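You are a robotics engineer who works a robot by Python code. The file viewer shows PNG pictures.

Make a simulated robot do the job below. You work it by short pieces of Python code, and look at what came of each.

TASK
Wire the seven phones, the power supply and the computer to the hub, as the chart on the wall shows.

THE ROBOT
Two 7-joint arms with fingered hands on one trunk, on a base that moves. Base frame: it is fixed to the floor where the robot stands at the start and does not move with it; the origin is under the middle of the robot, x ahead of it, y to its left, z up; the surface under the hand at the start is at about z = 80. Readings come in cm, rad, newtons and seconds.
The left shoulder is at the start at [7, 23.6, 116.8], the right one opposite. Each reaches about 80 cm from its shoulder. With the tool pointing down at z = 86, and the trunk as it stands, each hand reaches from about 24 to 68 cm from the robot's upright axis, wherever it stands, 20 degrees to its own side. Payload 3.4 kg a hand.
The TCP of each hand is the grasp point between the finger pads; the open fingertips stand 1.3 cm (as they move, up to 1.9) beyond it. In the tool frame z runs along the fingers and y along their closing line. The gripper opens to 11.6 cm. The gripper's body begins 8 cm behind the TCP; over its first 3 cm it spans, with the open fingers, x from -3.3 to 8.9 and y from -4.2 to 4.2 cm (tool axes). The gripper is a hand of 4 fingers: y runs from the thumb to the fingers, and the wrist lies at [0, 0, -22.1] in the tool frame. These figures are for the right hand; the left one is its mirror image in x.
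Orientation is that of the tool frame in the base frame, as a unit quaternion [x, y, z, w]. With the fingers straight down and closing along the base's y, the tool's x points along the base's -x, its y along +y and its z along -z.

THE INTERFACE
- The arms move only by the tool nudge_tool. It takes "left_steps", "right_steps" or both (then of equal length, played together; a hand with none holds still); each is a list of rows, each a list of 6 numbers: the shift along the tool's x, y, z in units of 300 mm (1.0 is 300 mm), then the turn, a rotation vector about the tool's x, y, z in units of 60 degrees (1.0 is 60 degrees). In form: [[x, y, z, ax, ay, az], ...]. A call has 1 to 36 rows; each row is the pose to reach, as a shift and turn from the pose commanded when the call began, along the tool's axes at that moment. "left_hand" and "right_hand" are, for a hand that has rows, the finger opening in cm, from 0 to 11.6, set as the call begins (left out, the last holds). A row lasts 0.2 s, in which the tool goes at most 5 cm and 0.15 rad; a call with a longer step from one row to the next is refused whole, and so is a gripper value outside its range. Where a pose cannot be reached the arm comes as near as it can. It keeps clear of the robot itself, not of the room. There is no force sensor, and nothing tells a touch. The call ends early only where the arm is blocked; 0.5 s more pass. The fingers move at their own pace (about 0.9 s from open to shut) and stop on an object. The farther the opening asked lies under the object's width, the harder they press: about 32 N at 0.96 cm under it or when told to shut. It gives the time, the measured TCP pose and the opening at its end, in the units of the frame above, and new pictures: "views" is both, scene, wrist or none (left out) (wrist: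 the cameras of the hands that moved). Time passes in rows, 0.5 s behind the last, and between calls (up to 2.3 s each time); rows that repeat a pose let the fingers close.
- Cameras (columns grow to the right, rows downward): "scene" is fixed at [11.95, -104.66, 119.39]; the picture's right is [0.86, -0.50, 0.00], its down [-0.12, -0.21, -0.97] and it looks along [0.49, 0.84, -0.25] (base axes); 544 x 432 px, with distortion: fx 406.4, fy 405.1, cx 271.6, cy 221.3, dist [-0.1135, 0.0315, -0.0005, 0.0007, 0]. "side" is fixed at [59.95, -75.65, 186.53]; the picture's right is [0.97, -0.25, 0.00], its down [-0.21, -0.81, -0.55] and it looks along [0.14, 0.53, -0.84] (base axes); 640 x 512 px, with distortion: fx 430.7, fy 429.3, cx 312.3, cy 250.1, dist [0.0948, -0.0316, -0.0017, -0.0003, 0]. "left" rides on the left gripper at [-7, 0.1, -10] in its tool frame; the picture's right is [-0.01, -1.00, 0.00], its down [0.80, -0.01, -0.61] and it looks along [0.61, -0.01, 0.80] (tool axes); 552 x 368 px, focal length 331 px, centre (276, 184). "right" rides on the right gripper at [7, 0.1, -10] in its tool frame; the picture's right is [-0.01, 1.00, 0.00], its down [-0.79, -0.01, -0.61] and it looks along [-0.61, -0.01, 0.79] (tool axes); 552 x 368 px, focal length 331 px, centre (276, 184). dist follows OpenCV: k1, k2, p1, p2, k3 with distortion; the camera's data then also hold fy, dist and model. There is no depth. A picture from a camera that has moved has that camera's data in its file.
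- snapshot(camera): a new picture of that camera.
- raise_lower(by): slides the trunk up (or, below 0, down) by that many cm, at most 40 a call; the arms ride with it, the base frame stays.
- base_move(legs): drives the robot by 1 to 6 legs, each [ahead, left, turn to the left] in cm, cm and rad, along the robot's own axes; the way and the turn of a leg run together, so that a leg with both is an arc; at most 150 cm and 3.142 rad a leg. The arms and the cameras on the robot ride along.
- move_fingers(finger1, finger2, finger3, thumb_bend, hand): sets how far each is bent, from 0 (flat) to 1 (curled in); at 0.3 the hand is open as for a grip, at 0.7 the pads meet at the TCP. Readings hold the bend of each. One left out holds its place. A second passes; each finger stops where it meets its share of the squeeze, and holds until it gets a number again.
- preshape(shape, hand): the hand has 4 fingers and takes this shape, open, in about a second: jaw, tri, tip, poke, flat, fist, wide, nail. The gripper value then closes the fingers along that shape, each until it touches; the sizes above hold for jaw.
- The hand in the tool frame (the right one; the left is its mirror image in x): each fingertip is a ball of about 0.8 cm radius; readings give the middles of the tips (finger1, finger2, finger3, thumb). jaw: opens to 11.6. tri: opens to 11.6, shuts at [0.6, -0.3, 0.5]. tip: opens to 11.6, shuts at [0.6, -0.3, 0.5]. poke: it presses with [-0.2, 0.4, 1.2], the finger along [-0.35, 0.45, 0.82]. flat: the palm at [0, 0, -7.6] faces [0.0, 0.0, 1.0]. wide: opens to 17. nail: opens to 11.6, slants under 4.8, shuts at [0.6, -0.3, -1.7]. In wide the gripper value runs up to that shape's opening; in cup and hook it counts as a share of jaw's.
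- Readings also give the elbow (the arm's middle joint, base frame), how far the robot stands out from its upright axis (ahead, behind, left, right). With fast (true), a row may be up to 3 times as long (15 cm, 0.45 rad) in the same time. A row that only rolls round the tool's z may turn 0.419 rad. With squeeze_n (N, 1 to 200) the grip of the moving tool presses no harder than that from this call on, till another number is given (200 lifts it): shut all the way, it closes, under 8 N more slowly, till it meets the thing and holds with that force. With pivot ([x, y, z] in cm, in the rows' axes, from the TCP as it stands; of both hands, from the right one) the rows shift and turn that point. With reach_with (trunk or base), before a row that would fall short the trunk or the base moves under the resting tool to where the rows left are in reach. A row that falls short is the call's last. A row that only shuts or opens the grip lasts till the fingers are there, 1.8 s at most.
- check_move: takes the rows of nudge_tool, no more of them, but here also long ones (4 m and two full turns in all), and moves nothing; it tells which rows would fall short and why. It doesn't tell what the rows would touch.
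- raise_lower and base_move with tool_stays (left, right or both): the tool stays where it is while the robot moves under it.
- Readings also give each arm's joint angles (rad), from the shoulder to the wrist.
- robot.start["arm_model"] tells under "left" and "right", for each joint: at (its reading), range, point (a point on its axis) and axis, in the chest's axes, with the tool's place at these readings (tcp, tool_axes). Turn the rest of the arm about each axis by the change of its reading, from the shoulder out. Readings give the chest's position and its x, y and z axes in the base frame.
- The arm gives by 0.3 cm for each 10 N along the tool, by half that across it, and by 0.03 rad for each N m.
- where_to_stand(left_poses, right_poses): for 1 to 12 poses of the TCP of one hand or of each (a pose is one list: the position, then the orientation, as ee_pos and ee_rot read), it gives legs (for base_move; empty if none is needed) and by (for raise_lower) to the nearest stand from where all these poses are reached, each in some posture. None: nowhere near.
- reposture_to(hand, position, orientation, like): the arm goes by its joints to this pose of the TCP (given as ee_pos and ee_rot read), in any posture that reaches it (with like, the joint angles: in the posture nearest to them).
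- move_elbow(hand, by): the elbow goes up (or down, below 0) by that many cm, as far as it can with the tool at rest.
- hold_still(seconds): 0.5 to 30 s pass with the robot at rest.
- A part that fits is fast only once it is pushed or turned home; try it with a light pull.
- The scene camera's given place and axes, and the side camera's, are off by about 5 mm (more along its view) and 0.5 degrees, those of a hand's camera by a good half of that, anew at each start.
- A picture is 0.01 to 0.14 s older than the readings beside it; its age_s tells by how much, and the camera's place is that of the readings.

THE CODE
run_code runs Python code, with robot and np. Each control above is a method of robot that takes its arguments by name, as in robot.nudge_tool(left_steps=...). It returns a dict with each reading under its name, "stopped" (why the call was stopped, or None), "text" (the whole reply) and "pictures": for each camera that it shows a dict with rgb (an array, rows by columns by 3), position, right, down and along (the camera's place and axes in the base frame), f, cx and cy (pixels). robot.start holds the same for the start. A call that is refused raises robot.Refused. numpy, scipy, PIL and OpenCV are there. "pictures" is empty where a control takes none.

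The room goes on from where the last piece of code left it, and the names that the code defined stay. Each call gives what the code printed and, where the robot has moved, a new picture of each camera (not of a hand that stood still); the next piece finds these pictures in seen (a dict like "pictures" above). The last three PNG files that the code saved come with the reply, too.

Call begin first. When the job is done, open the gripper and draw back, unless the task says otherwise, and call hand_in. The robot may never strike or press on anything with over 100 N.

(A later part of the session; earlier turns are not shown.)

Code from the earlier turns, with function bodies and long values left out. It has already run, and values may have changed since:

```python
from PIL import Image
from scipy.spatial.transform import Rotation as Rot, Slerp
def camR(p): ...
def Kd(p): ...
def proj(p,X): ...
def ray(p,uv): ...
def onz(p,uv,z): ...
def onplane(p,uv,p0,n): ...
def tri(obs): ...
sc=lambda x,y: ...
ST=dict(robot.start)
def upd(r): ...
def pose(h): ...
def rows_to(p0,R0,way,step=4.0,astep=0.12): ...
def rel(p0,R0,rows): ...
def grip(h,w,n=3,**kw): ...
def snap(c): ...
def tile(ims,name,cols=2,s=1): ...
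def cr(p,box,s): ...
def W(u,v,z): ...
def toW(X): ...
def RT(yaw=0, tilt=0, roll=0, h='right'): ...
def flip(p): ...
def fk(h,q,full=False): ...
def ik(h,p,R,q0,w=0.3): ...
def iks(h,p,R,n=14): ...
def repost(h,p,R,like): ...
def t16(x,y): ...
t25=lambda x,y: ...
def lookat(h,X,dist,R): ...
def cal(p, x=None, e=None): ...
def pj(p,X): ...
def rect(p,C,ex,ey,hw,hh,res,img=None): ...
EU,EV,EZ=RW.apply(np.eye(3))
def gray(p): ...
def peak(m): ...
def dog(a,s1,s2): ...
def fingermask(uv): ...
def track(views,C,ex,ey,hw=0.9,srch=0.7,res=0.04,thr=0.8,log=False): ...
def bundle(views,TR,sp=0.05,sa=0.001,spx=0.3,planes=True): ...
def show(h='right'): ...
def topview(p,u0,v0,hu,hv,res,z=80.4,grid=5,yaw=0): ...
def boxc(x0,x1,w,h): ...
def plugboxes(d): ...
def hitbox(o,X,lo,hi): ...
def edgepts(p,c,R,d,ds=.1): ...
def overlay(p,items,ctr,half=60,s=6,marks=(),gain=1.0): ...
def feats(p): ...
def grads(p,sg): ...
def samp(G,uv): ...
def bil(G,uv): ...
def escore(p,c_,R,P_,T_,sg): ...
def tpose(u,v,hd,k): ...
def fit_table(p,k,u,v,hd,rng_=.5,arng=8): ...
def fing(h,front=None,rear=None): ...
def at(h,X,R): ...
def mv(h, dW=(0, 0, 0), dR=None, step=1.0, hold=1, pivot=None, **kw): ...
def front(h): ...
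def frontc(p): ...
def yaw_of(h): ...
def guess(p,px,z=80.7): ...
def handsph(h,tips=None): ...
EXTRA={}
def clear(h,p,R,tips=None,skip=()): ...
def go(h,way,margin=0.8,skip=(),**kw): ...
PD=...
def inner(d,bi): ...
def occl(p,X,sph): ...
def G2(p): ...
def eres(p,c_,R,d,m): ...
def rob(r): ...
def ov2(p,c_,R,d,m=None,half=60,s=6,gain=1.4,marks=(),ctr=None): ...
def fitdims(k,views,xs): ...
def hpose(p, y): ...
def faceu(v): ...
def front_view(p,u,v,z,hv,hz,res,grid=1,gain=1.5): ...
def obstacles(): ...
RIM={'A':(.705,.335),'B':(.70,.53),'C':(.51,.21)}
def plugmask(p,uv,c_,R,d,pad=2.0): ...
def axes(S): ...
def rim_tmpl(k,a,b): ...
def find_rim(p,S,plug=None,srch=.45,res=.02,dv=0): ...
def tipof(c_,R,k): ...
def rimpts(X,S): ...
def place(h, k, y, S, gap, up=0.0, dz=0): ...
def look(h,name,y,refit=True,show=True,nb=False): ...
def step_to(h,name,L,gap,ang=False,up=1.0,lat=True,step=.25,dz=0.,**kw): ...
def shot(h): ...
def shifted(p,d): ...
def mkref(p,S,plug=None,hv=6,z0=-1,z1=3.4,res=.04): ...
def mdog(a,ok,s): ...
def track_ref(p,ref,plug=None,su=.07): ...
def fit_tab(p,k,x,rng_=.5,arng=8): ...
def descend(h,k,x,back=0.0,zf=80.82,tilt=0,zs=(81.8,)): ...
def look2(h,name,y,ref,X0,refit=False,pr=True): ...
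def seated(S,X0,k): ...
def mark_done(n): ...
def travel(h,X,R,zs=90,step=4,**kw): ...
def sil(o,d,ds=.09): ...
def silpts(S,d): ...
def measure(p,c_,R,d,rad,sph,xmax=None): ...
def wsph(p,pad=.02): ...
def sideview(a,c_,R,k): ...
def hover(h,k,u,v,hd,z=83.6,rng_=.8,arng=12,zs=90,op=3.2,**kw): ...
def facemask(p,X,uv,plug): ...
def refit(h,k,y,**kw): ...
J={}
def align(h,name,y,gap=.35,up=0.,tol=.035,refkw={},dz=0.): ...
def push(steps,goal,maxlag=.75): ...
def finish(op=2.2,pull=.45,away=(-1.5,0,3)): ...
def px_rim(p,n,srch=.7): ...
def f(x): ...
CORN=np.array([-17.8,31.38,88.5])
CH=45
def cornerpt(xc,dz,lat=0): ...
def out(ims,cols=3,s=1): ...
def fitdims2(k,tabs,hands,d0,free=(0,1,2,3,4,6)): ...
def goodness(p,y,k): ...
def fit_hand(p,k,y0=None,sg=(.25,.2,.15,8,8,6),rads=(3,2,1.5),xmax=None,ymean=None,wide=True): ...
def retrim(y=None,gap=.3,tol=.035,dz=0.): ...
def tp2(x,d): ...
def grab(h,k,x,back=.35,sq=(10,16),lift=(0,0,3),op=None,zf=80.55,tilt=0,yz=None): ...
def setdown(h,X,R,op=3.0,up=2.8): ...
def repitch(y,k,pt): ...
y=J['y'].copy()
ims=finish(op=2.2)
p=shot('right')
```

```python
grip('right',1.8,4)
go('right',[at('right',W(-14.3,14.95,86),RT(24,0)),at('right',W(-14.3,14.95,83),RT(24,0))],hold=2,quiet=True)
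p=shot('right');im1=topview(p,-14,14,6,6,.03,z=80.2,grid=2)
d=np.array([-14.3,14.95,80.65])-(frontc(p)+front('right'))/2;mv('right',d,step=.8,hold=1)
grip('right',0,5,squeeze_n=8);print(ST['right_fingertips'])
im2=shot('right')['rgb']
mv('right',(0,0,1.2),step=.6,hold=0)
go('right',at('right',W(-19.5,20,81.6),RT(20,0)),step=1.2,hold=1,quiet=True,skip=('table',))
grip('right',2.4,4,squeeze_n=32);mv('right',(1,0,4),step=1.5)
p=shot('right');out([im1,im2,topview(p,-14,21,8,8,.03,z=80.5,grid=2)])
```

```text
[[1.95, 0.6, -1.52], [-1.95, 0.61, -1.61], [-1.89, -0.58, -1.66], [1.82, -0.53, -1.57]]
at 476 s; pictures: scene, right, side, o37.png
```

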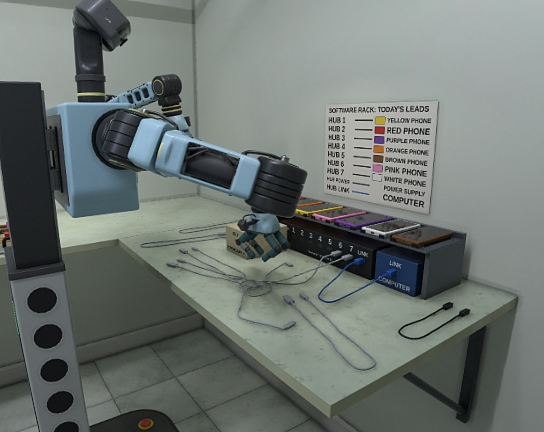

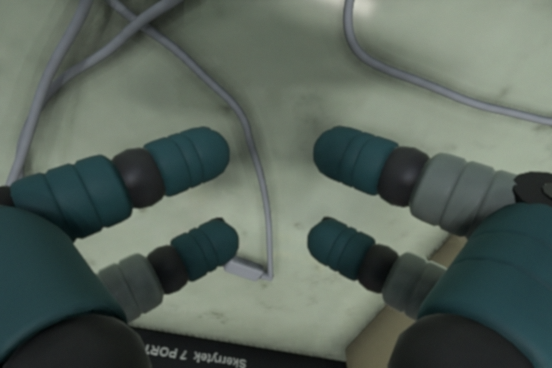

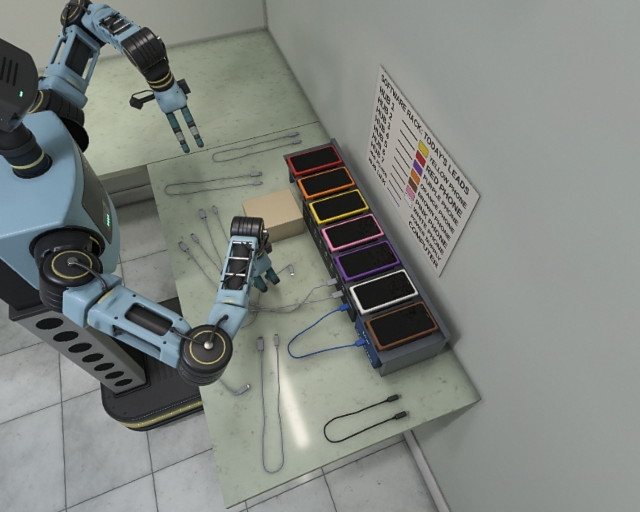

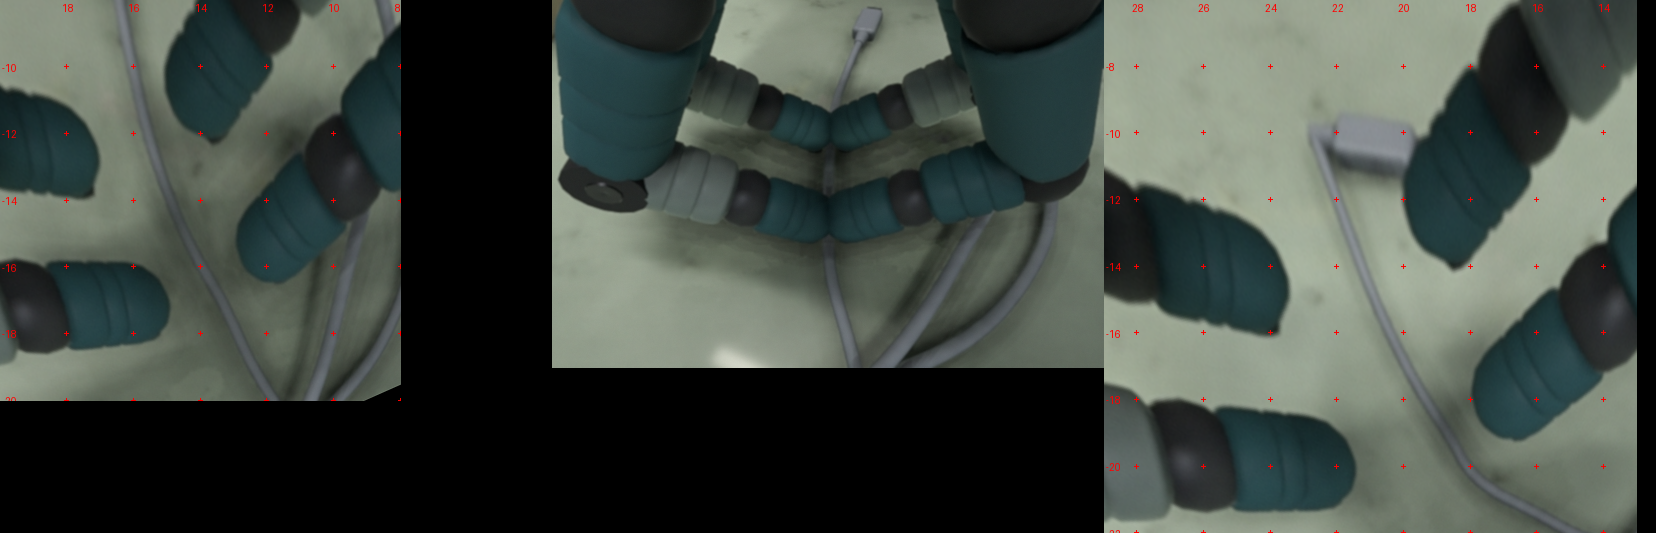

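```python
def drag_cord(h,pt,hd,to,hd2,zc=81.3,**kw):
    grip(h,1.6,3)
    travel(h,W(pt[0],pt[1],82.8),RT(hd,0,h=h),zs=87,**kw)
    p=shot(h);d=np.array([pt[0],pt[1],80.65])-(frontc(p)+front(h))/2;mv(h,d,step=.8,hold=1)
    grip(h,0,5,squeeze_n=8);mv(h,(0,0,zc-80.75),step=.6,hold=0)
    go(h,[at(h,W(t[0],t[1],zc),RT(hd2,0,h=h)) for t in to],step=1.0,hold=1,quiet=True,skip=('table',))
    grip(h,2.4,4,squeeze_n=32);mv(h,(0,0,3),step=1.5)
drag_cord('right',(-14,21.3),26,[(-21,20.3)],15)
mv('right',(4,1,0),step=2);grip('right',3.6,3)
p=shot('right');out([topview(p,-16,21,7,7,.02,z=80.5,grid=1)])
```

```text
at 489 s; pictures: scene, right, side, o38.png
```

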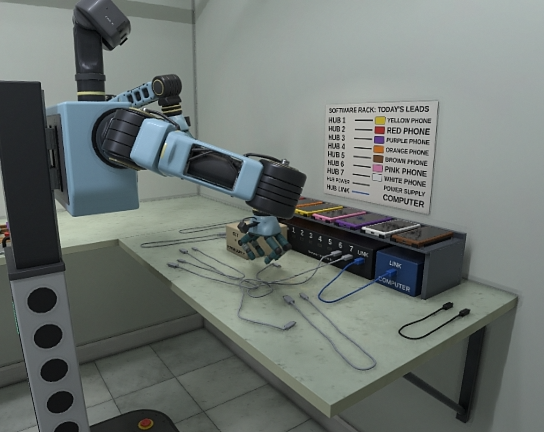

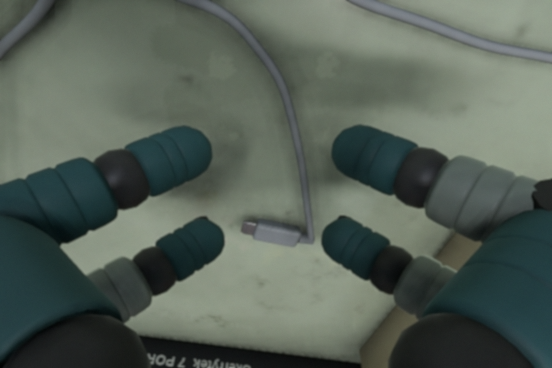

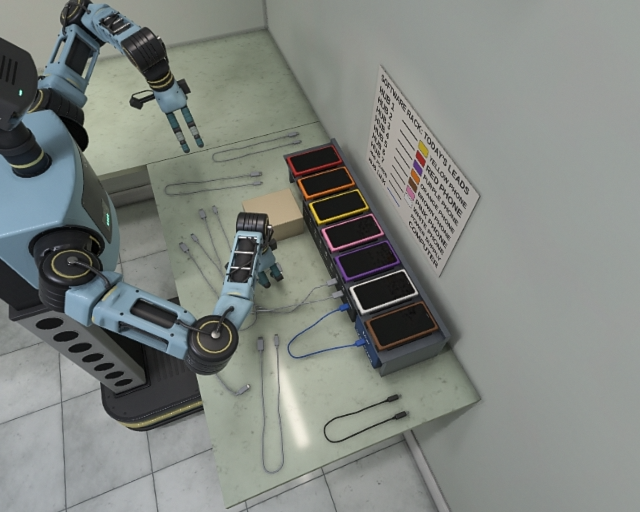

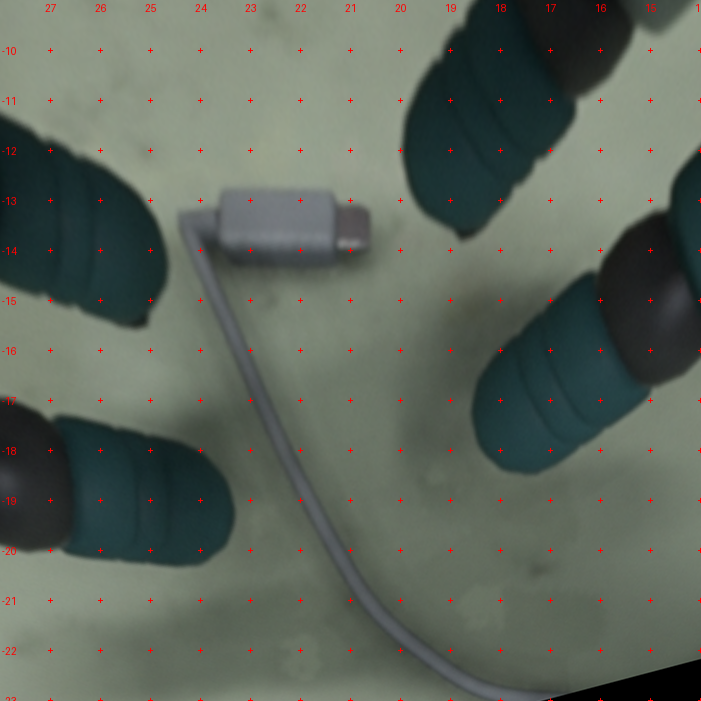

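```python
x,m,s=fit_tab(p,'C',(-13.45,22.45,-91),.3,4);print(x,s)
go('right',[at('right',W(-14,21,88),RT(-40,-10)),at('right',W(x[0],x[1],87),RT(x[2],-11)),at('right',W(x[0],x[1],83),RT(x[2],-11))],hold=2,quiet=True)
print(clear('right',*at('right',W(x[0],x[1],80.7),RT(x[2],-11)),skip=('table',)))
grip('right',2.0,3)
x=descend('right','C',x,back=0,zf=80.62,tilt=-11)
grip('right',0,6,squeeze_n=4);p=shot('right');ims=[cr(p,(216,70,336,190),3.6)];print(ST['right_fingertips'])
mv('right',(0,0,.6),step=.3,hold=0)
go('right',[at('right',W(-13.3,21.2,81.2),RT(-40,-11)),at('right',W(-12.5,20.5,81.2),RT(15,-11))],step=1,hold=1,quiet=True,skip=('table',),margin=.3)
p=shot('right');ims.append(cr(p,(216,70,336,190),3.6))
mv('right',(0,0,-.4),step=.4,hold=0);grip('right',3,4,squeeze_n=32);mv('right',(-.5,0,2.8),step=1.5,hold=0)
go('right',at('right',W(-13.2,20.3,83.6),RT(15,0)),hold=1,quiet=True)
p=shot('right');out(ims+[topview(p,-14,21,4.3,4.3,.02,z=80.5,grid=1)])
```

```text
[-13.416  22.433 -90.412] 0.4972245644698822
(np.float64(1.09), 'psu')
 plug [-13.38  22.34 -89.23] 0.48 57 move [ 0.03 -0.25 -1.33] 1.1
 plug [-13.45  22.35 -91.17] 0.63 124 move [-0.22 -0.06 -1.11] 1.9
[[1.91, 0.65, -1.77], [-1.81, 1.15, -1.73], [-1.88, -1.14, -1.84], [1.87, -0.75, -1.77]]
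at 507 s; pictures: scene, right, side, o39.png
```

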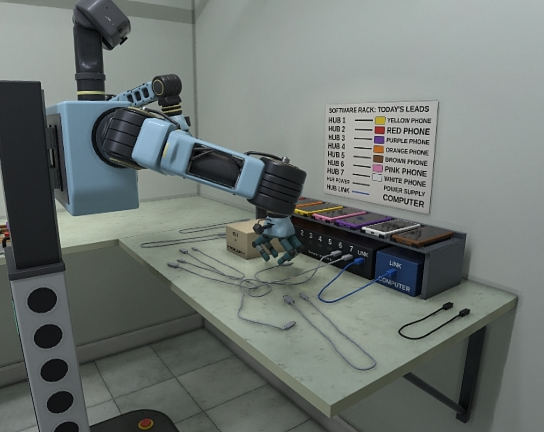

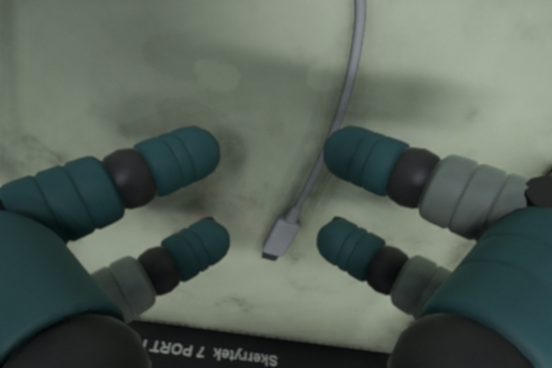

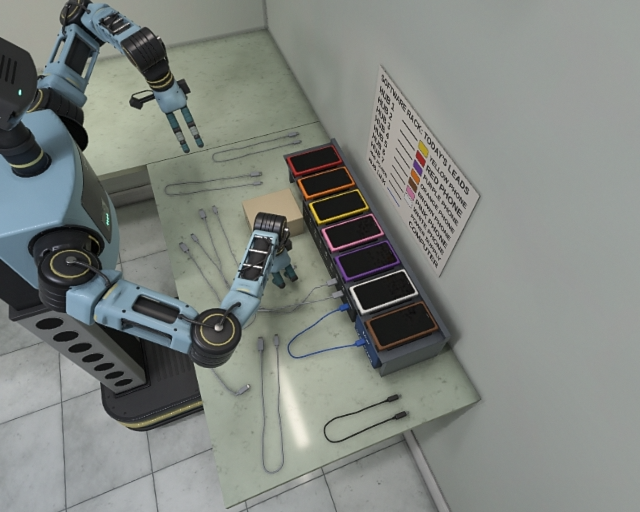

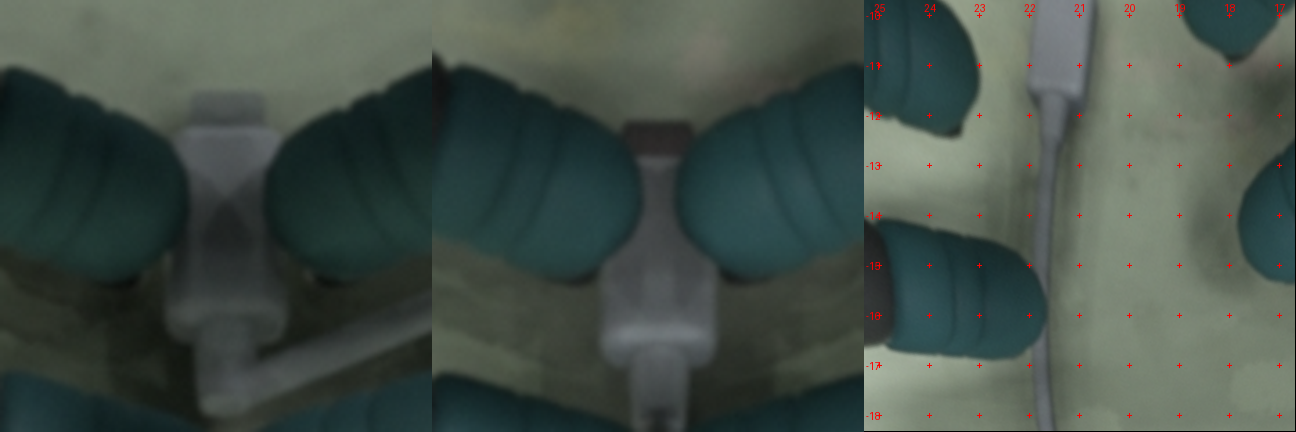

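```python
x,m,s=fit_tab(p,'C',(-10.5,21.35,-4),.4,8);print(x,s)
go('right',at('right',W(x[0]-.5,x[1],83),RT(x[2],0)),hold=1,quiet=True)
grip('right',2.0,3)
x=descend('right','C',x,back=.25,zf=80.5,tilt=0)
CT=[(shot('right'),x)]
grip('right',0,6,squeeze_n=3);p=shot('right');print(ST['right_fingertips'],frontc(p));CC=p
zoom=lambda p:cr(p,(216,60,336,180),3.67)
ims=[zoom(p)]
go('right',[at('right',W(x[0]-.6,x[1],82),RT(x[2],0))+(.8,),at('right',W(-18,23,90),RT(25,0))+(3.5,),at('right',cornerpt(-1.5,2),RT(CH,-5))+(3,),at('right',cornerpt(.2,1.3),RT(CH,-5))+(1.2,)],hold=1,quiet=True,skip=('psu','table'))
p=shot('right');ims.append(zoom(p));print(ST['right_fingertips'],frontc(p)-CORN,front('right')-CORN)
out(ims)
```

```text
[-10.45   21.379  -6.287] 0.42088016905278913
 plug [-10.35  21.38  -7.1 ] 0.52 120 move [ 0.46  0.18 -1.18] 0.9
 plug [-10.23  21.29  -6.53] 0.59 102 move [ 0.29 -0.12 -1.17] 0.8
[[1.92, 0.73, -1.77], [-1.91, 1.22, -1.69], [-1.92, -1.09, -1.71], [1.95, -0.69, -1.79]] [-10.301  21.366  80.868]
[[1.92, 0.73, -1.77], [-1.91, 1.22, -1.69], [-1.92, -1.09, -1.71], [1.95, -0.69, -1.79]] [ 0.175 -0.076  1.181] [-0.002  0.047  1.263]
at 517 s; pictures: scene, right, side, o40.png
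```

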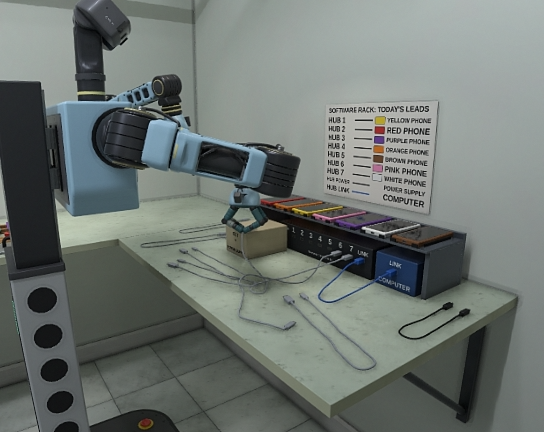

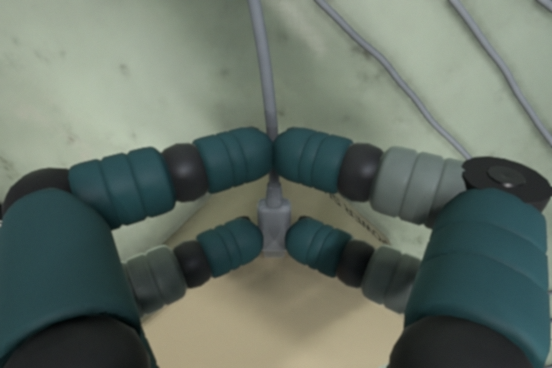

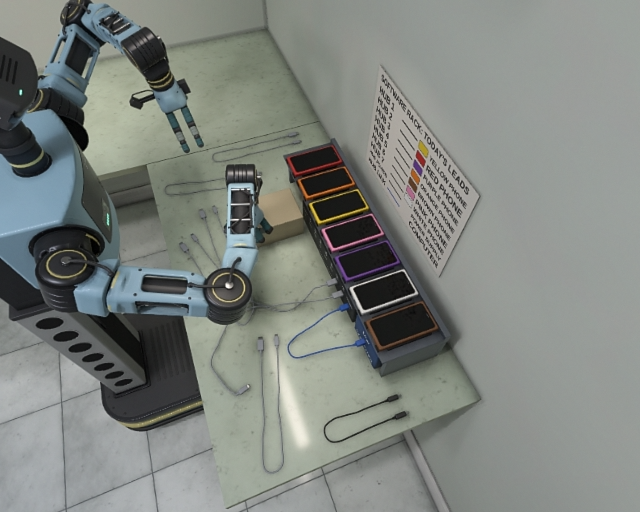

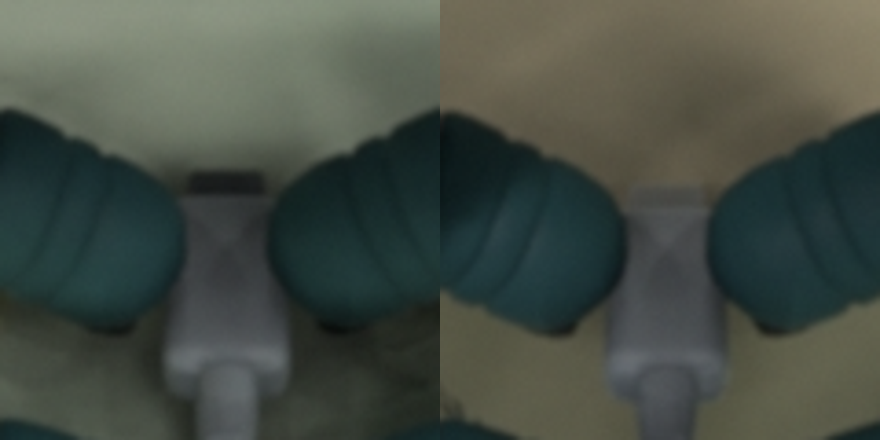

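```python
def goto_fine(h,tW,R=None,step=.3,n=1):
    for i in range(n):
        p=shot(h);d=np.array(tW)-(frontc(p)+front(h))/2
        mv(h,d,None if R is None else R*p['tR'].inv(),step=step,hold=1)
goto_fine('right',toW(cornerpt(.25,.95)),RT(CH,-8))
ims=[zoom(shot('right'))]
fing('right',0.35);print(ST['right_fingertips']);ims.append(zoom(shot('right')))
for i in range(5):
    t=ST['right_fingertips']
    if t[1][1]-t[2][1]>3.6: break
    upd(robot.hold_still(seconds=.5));print(ST['right_fingertips'])
ims.append(zoom(shot('right')))
goto_fine('right',toW(cornerpt(.25,.4)))
p=shot('right');ims.append(zoom(p));print(ST['right_fingertips'],frontc(p)-CORN,front('right')-CORN)
out(ims,4)
```

```text
[[1.92, 0.73, -1.77], [-1.93, 1.77, -1.29], [-1.9, -1.86, -1.19], [1.83, -0.56, -1.81]]
[[1.92, 0.73, -1.77], [-1.83, 2.05, -1.0], [-1.9, -2.05, -0.87], [1.83, -0.56, -1.81]] [0.193 0.237 0.425] [0.109 0.256 0.369]
at 522 s; pictures: scene, right, side, o41.png
```

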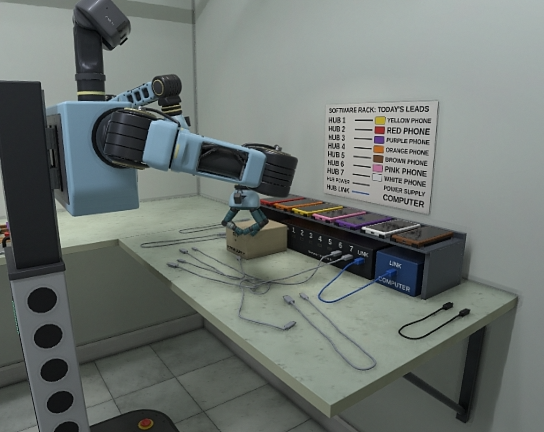

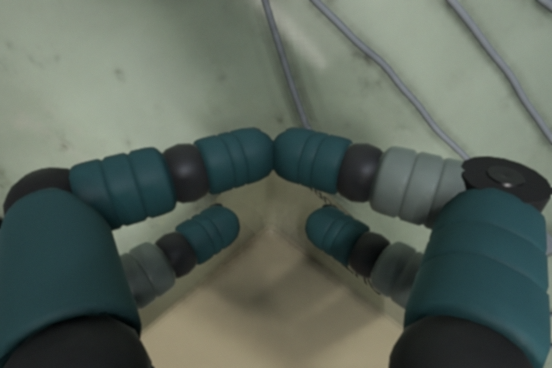

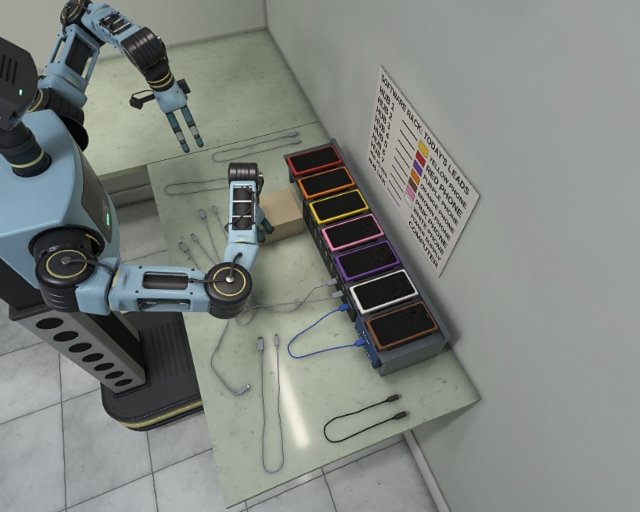

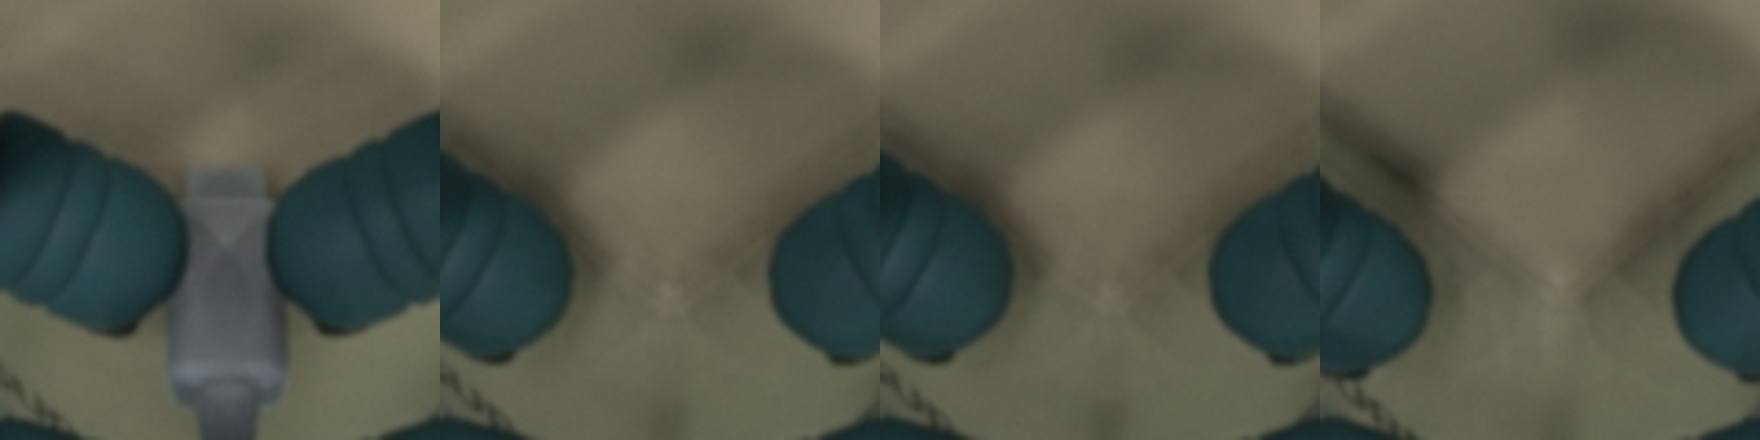

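```python
mv('right',(-1,-1,4),step=2);grip('right',5,4,squeeze_n=32)
go('right',at('right',W(-25,24,91),RT(30,-12)),hold=2,quiet=True)
p=shot('right');out([topview(p,-22,25,10,12,.03,z=80.5,grid=2)])
```

```text
at 526 s; pictures: scene, right, side, o42.png
```

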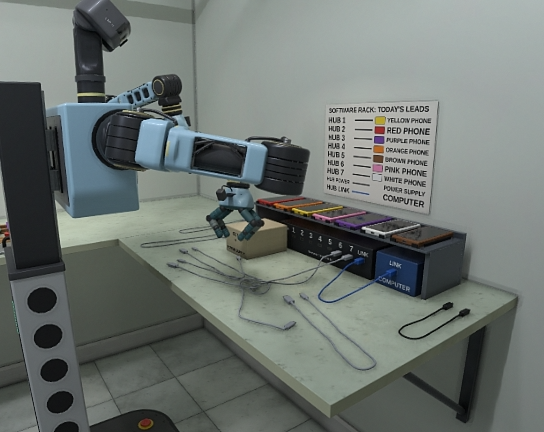

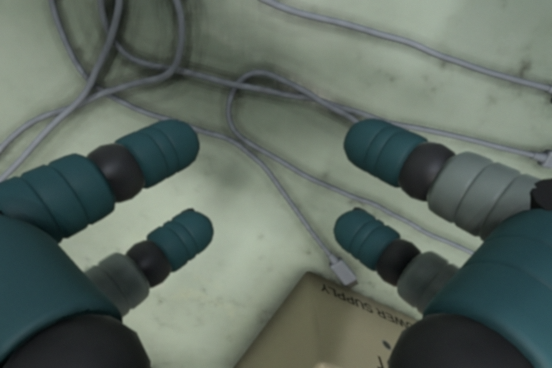

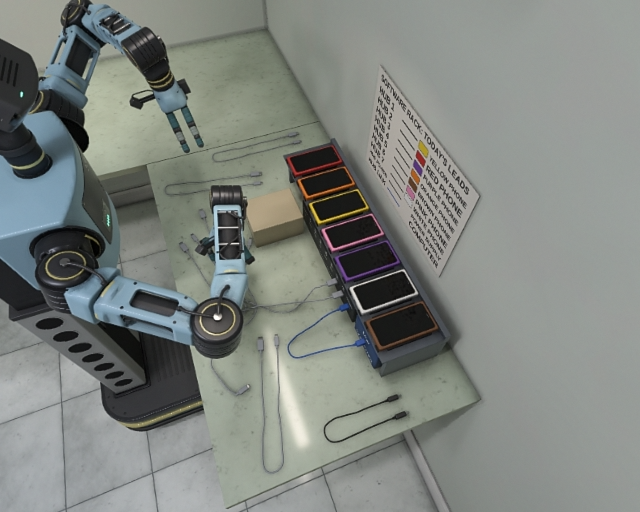

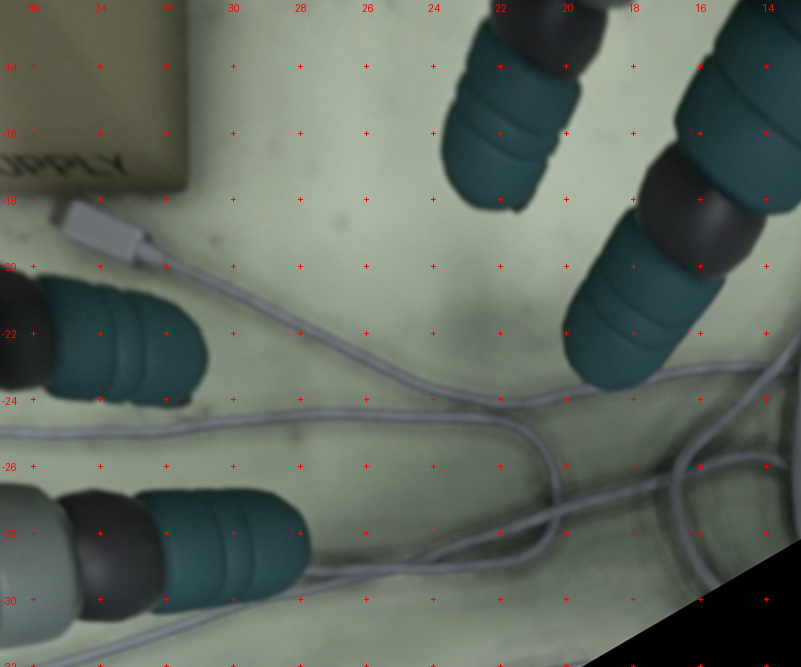

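```python
drag_cord('right',(-20.5,30.7),63,[(-20.5,26),(-18.5,19)],70,margin=.4)
go('right',at('right',W(-17.7,21.5,84),RT(70,0)),hold=1,quiet=True,hand=3.4)
p=shot('right');out([topview(p,-18,22,7,7,.02,z=80.5,grid=1)])
```

```text
at 540 s; pictures: scene, right, side, o43.png
```

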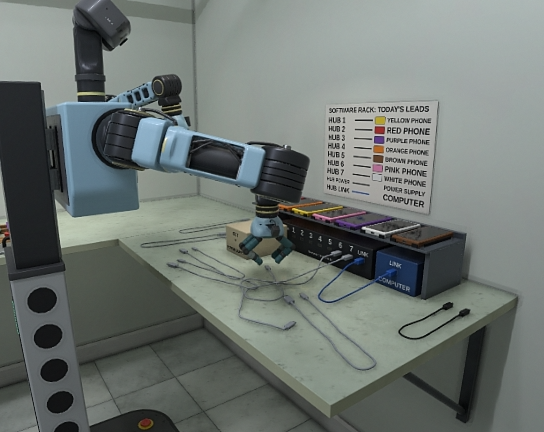

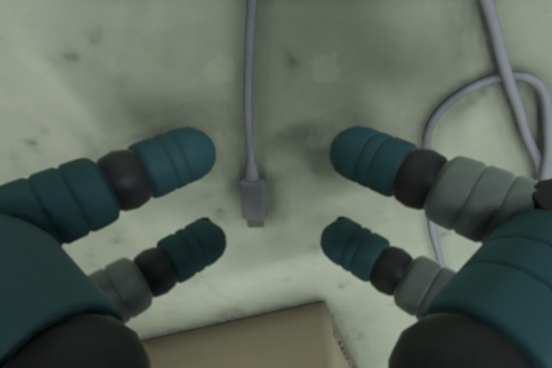

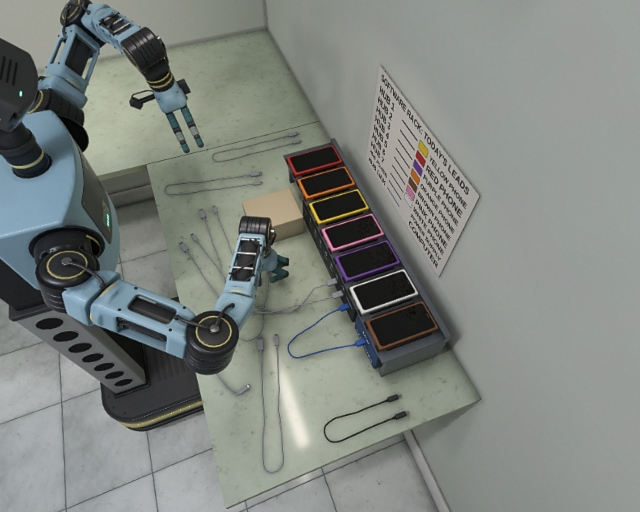

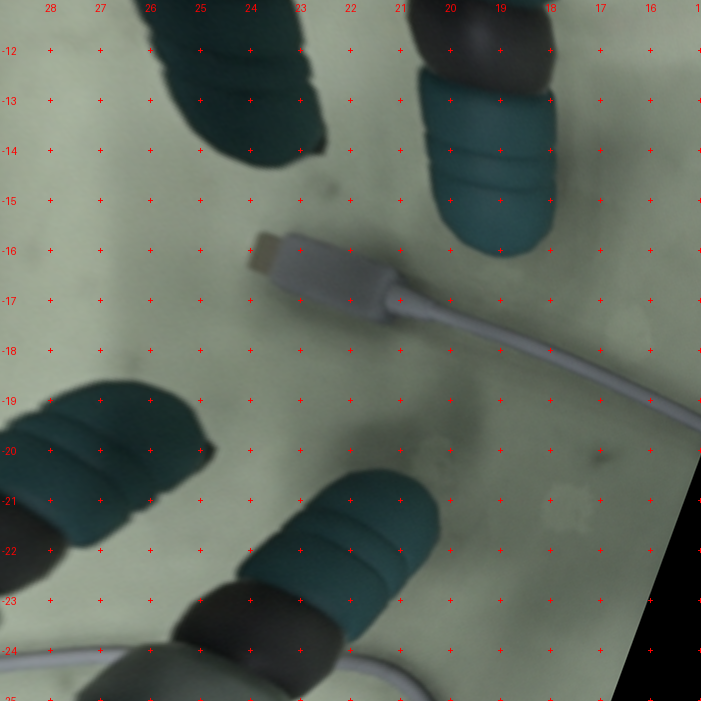

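```python
import inspect
h='right'
p=shot(h);s1=snap('side');s2=snap('scene')
Image.fromarray(s1['rgb']).resize((1280,1024),Image.LANCZOS).save('a_side.png')
Image.fromarray(s2['rgb']).resize((1088,864),Image.LANCZOS).save('a_scene.png')
Image.fromarray(p['rgb']).resize((1104,736),Image.LANCZOS).save('a_r.png')
print(front(h),ST['right_fingertips'],ST['right_gripper_width'],ST['right_shape'])
print(RIM,EXTRA)
```

```text
[-17.911  21.79   83.909] [[1.85, 2.47, -1.72], [-1.91, 2.46, -1.66], [-1.92, -2.53, -1.73], [1.95, -2.41, -1.63]] 3.29 nail
{'A': (0.705, 0.335), 'B': (0.7, 0.53), 'C': (0.51, 0.21)} {'plug_H6': ([np.float64(-4.2936000000000005), np.float64(9.920000000000003), np.float64(84.41999999999999)], [-0.7936, np.float64(11.480000000000002), np.float64(85.22)]), 'plug_H7': ([np.float64(-4.31156875416063), np.float64(5.915345953955657), np.float64(84.34604006713963)], [-0.7615999999999999, np.float64(7.484654046044349), np.float64(85.29395993286036)]), 'plug_HL': ([np.float64(-3.8696), np.float64(2.02), np.float64(84.22999999999999)], [-0.7295999999999999, np.float64(3.3800000000000003), np.float64(85.41)]), 'plug_CL': ([np.float64(-3.7699999999999996), np.float64(-8.18), np.float64(84.22999999999999)], [-0.63, np.float64(-6.82), np.float64(85.41)])}
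at 540 s; pictures: a_side.png, a_scene.png, a_r.png
```

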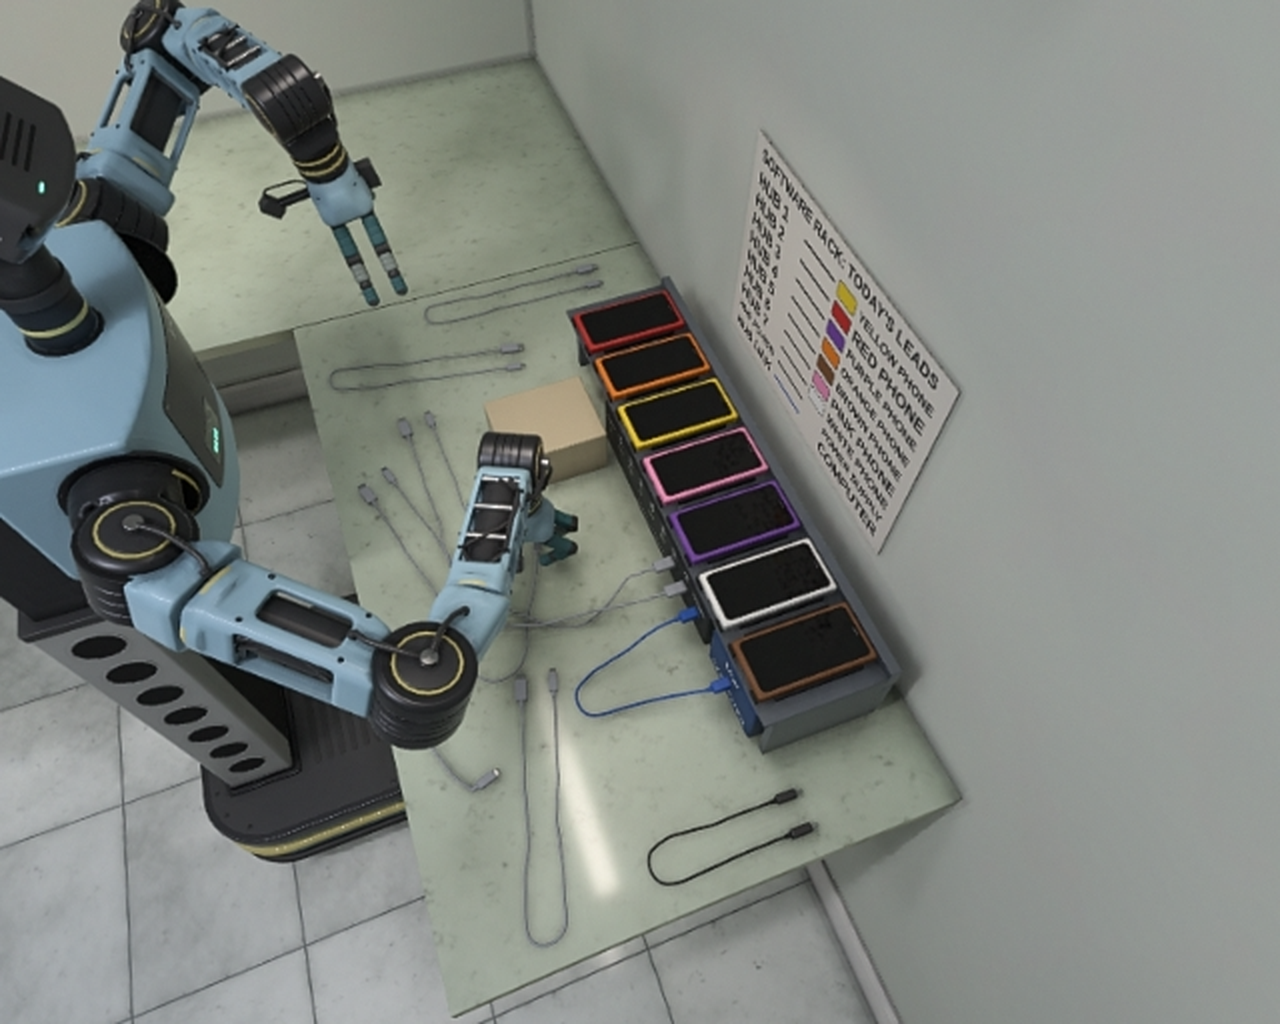

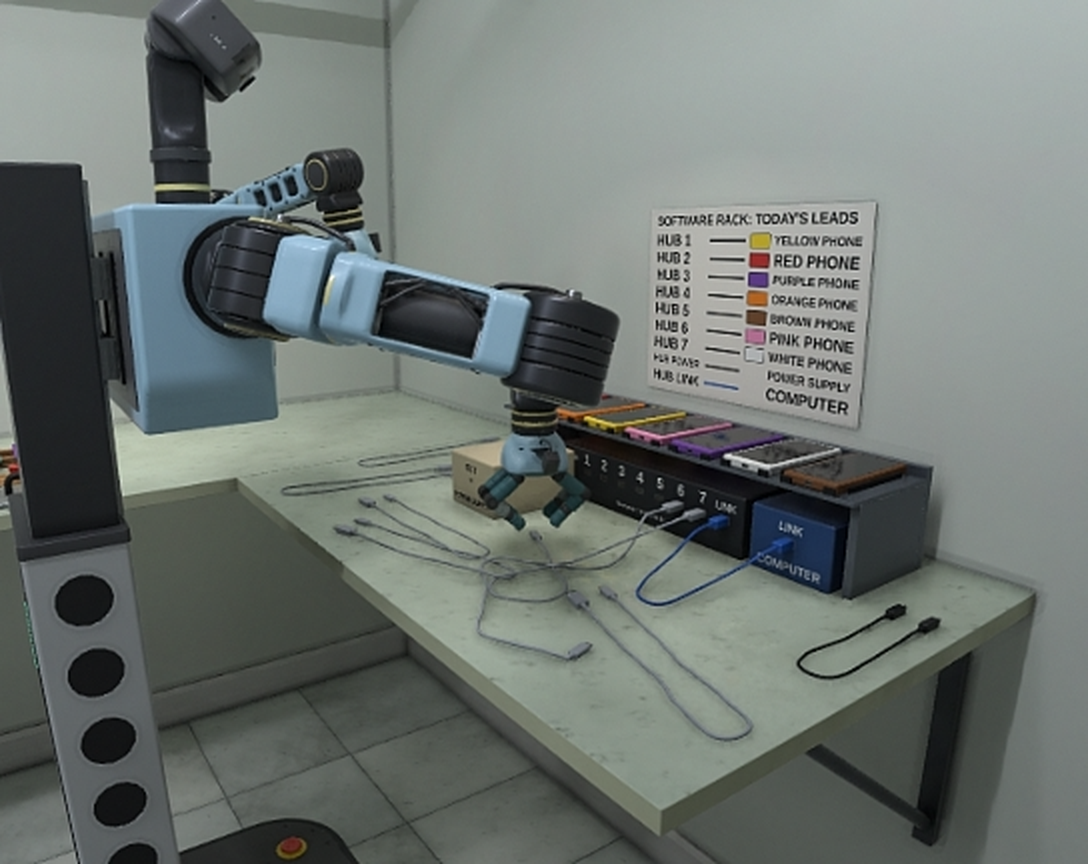

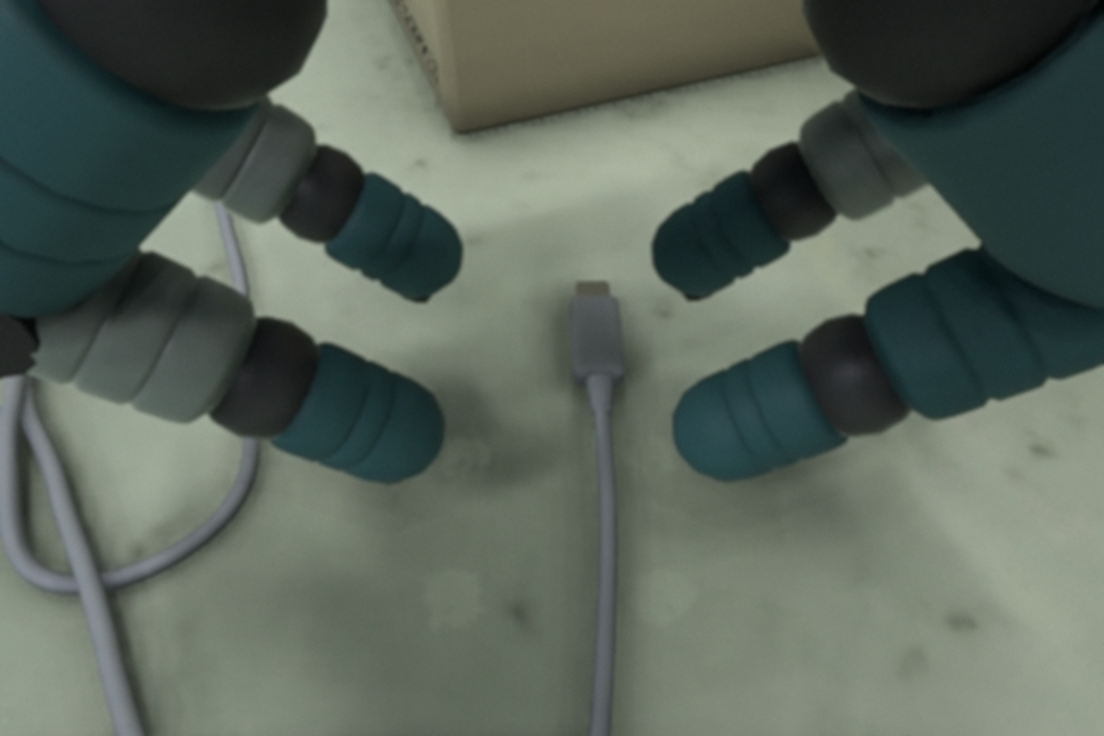

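```python
h='right'
x,m,s=fit_tab(p,'C',(-16.5,22.3,70),.8,12);print(x,s)
def lightgrab(h,x,back=.25,zf=80.5,op=2.0,sq=3):
    grip(h,op,3,squeeze_n=32)
    x=descend(h,'C',x,back=back,zf=zf,tilt=0,zs=(82.4,81.6))
    grip(h,0,6,squeeze_n=sq);p=shot(h)
    y,m,sd,rms=fit_hand(p,'C',[back+.05,0,-.5,0,1,0],sg=(.25,.2,.08,8,6,6));print(' closed',y.round(2),round(rms,2),ST[h+'_fingertips']);ims=[ov2(p,*hpose(p,y),PD['C'],m,55,4)]
    mv(h,(0,0,1.2),step=.6,hold=0)
    return y,ims
y,ims=lightgrab(h,x)
ims.append(zoom(shot(h)))
go(h,[at(h,W(-18.5,24,90.3),RT(45,0)),at(h,cornerpt(-1.5,2),RT(45,-3)),at(h,cornerpt(.22,1.3),RT(45,-5))],step=2.0,hold=1,quiet=True,skip=('psu','table'))
y,im=refit(h,'C',y);ims.append(im);p=shot(h);ims.append(zoom(p));print(frontc(p),front(h),ST[h+'_fingertips'])
out(ims,4)
```

```text
[-16.52   22.346  70.724] 0.45029783130279566
 plug [-16.53  22.32  70.63] 0.49 91 move [ 1.09  0.35 -1.49] 0.5
 plug [-16.6   22.33  65.53] 0.62 66 move [ 0.21 -0.01 -0.78] 5.1
 plug [-16.7   22.29  69.58] 0.56 102 move [-0.08 -0.08 -1.02] 3.9
 closed [ 0.22 -0.08 -0.49 -1.34  1.21 -2.05] 0.45 [[1.9, 0.78, -1.78], [-1.82, 1.14, -1.78], [-1.86, -1.14, -1.77], [1.85, -0.52, -1.6]]
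 fit [-0.03 -0.15 -0.56  0.09 -0.96  2.08] rms 0.64 25
[-17.7    31.534  89.63 ] [-17.868  31.553  89.7  ] [[1.92, 0.8, -1.59], [-1.89, 1.02, -1.85], [-1.87, -1.14, -1.88], [1.85, -0.52, -1.6]]
at 550 s; pictures: scene, right, side, o44.png
```

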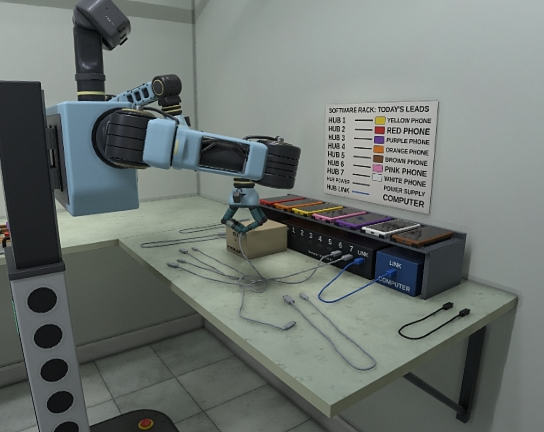

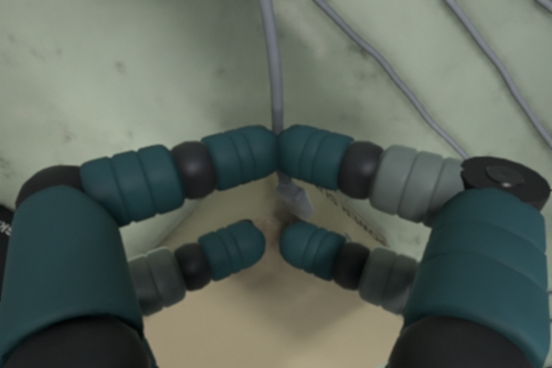

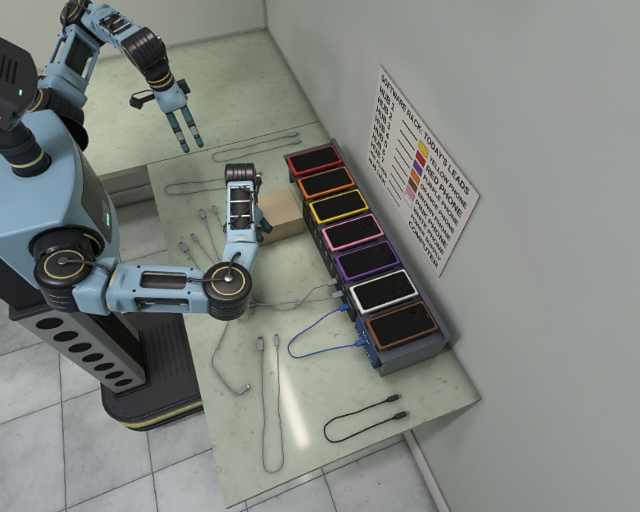

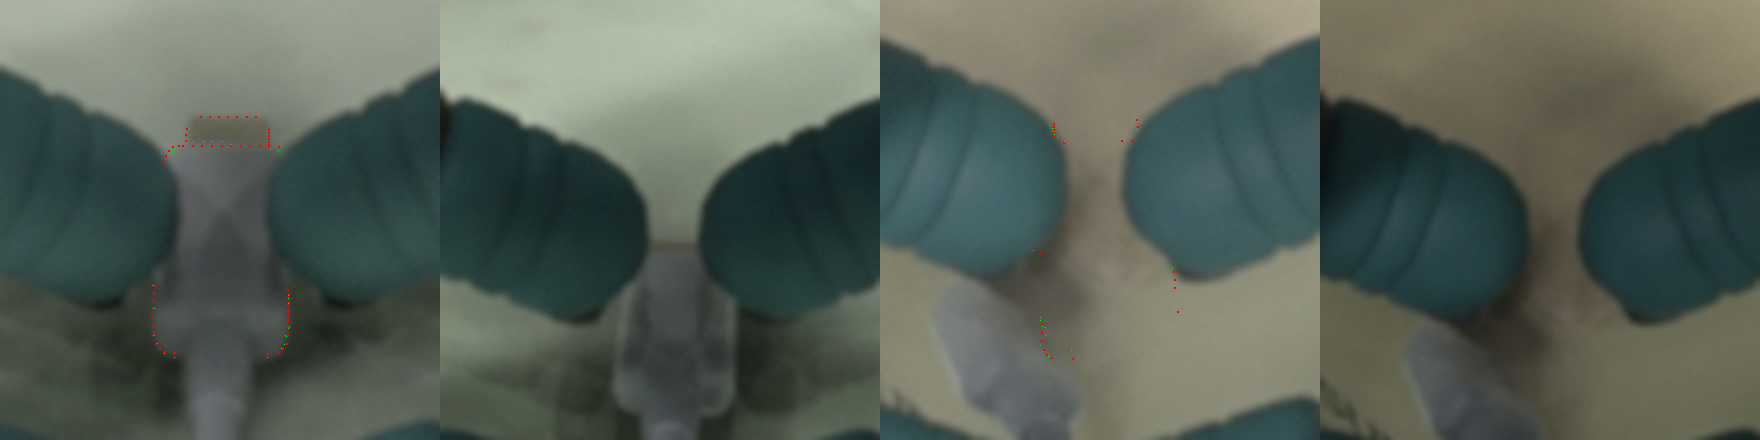

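```python
grip(h,0,3,squeeze_n=10);print(ST[h+'_fingertips'],[ (k,ST[k]) for k in ST if 'bend' in k or 'fingers' in k])
ims=[cr(shot(h),(176,40,376,260),3)]
mv(h,(-1,-1,3.0),step=1.0,hold=1);ims.append(cr(shot(h),(176,40,376,260),3))
print(ST[h+'_fingertips'])
s2=snap('scene');ims.append(cr(s2,(215,190,275,250),10))
out(ims,3)
```

```text
[[1.92, 0.8, -1.59], [-1.94, 0.63, -2.14], [-2.01, -0.71, -2.04], [1.97, -0.43, -1.66]] [('left_bend', [0.0, 0.0, 0.0, 0.0]), ('right_bend', [0.75, 0.77, 0.77, 0.58])]
[[1.98, 0.73, -1.57], [-1.94, 0.63, -2.14], [-2.01, -0.71, -2.04], [1.85, -0.38, -1.53]]
at 552 s; pictures: scene, right, side, o45.png
```

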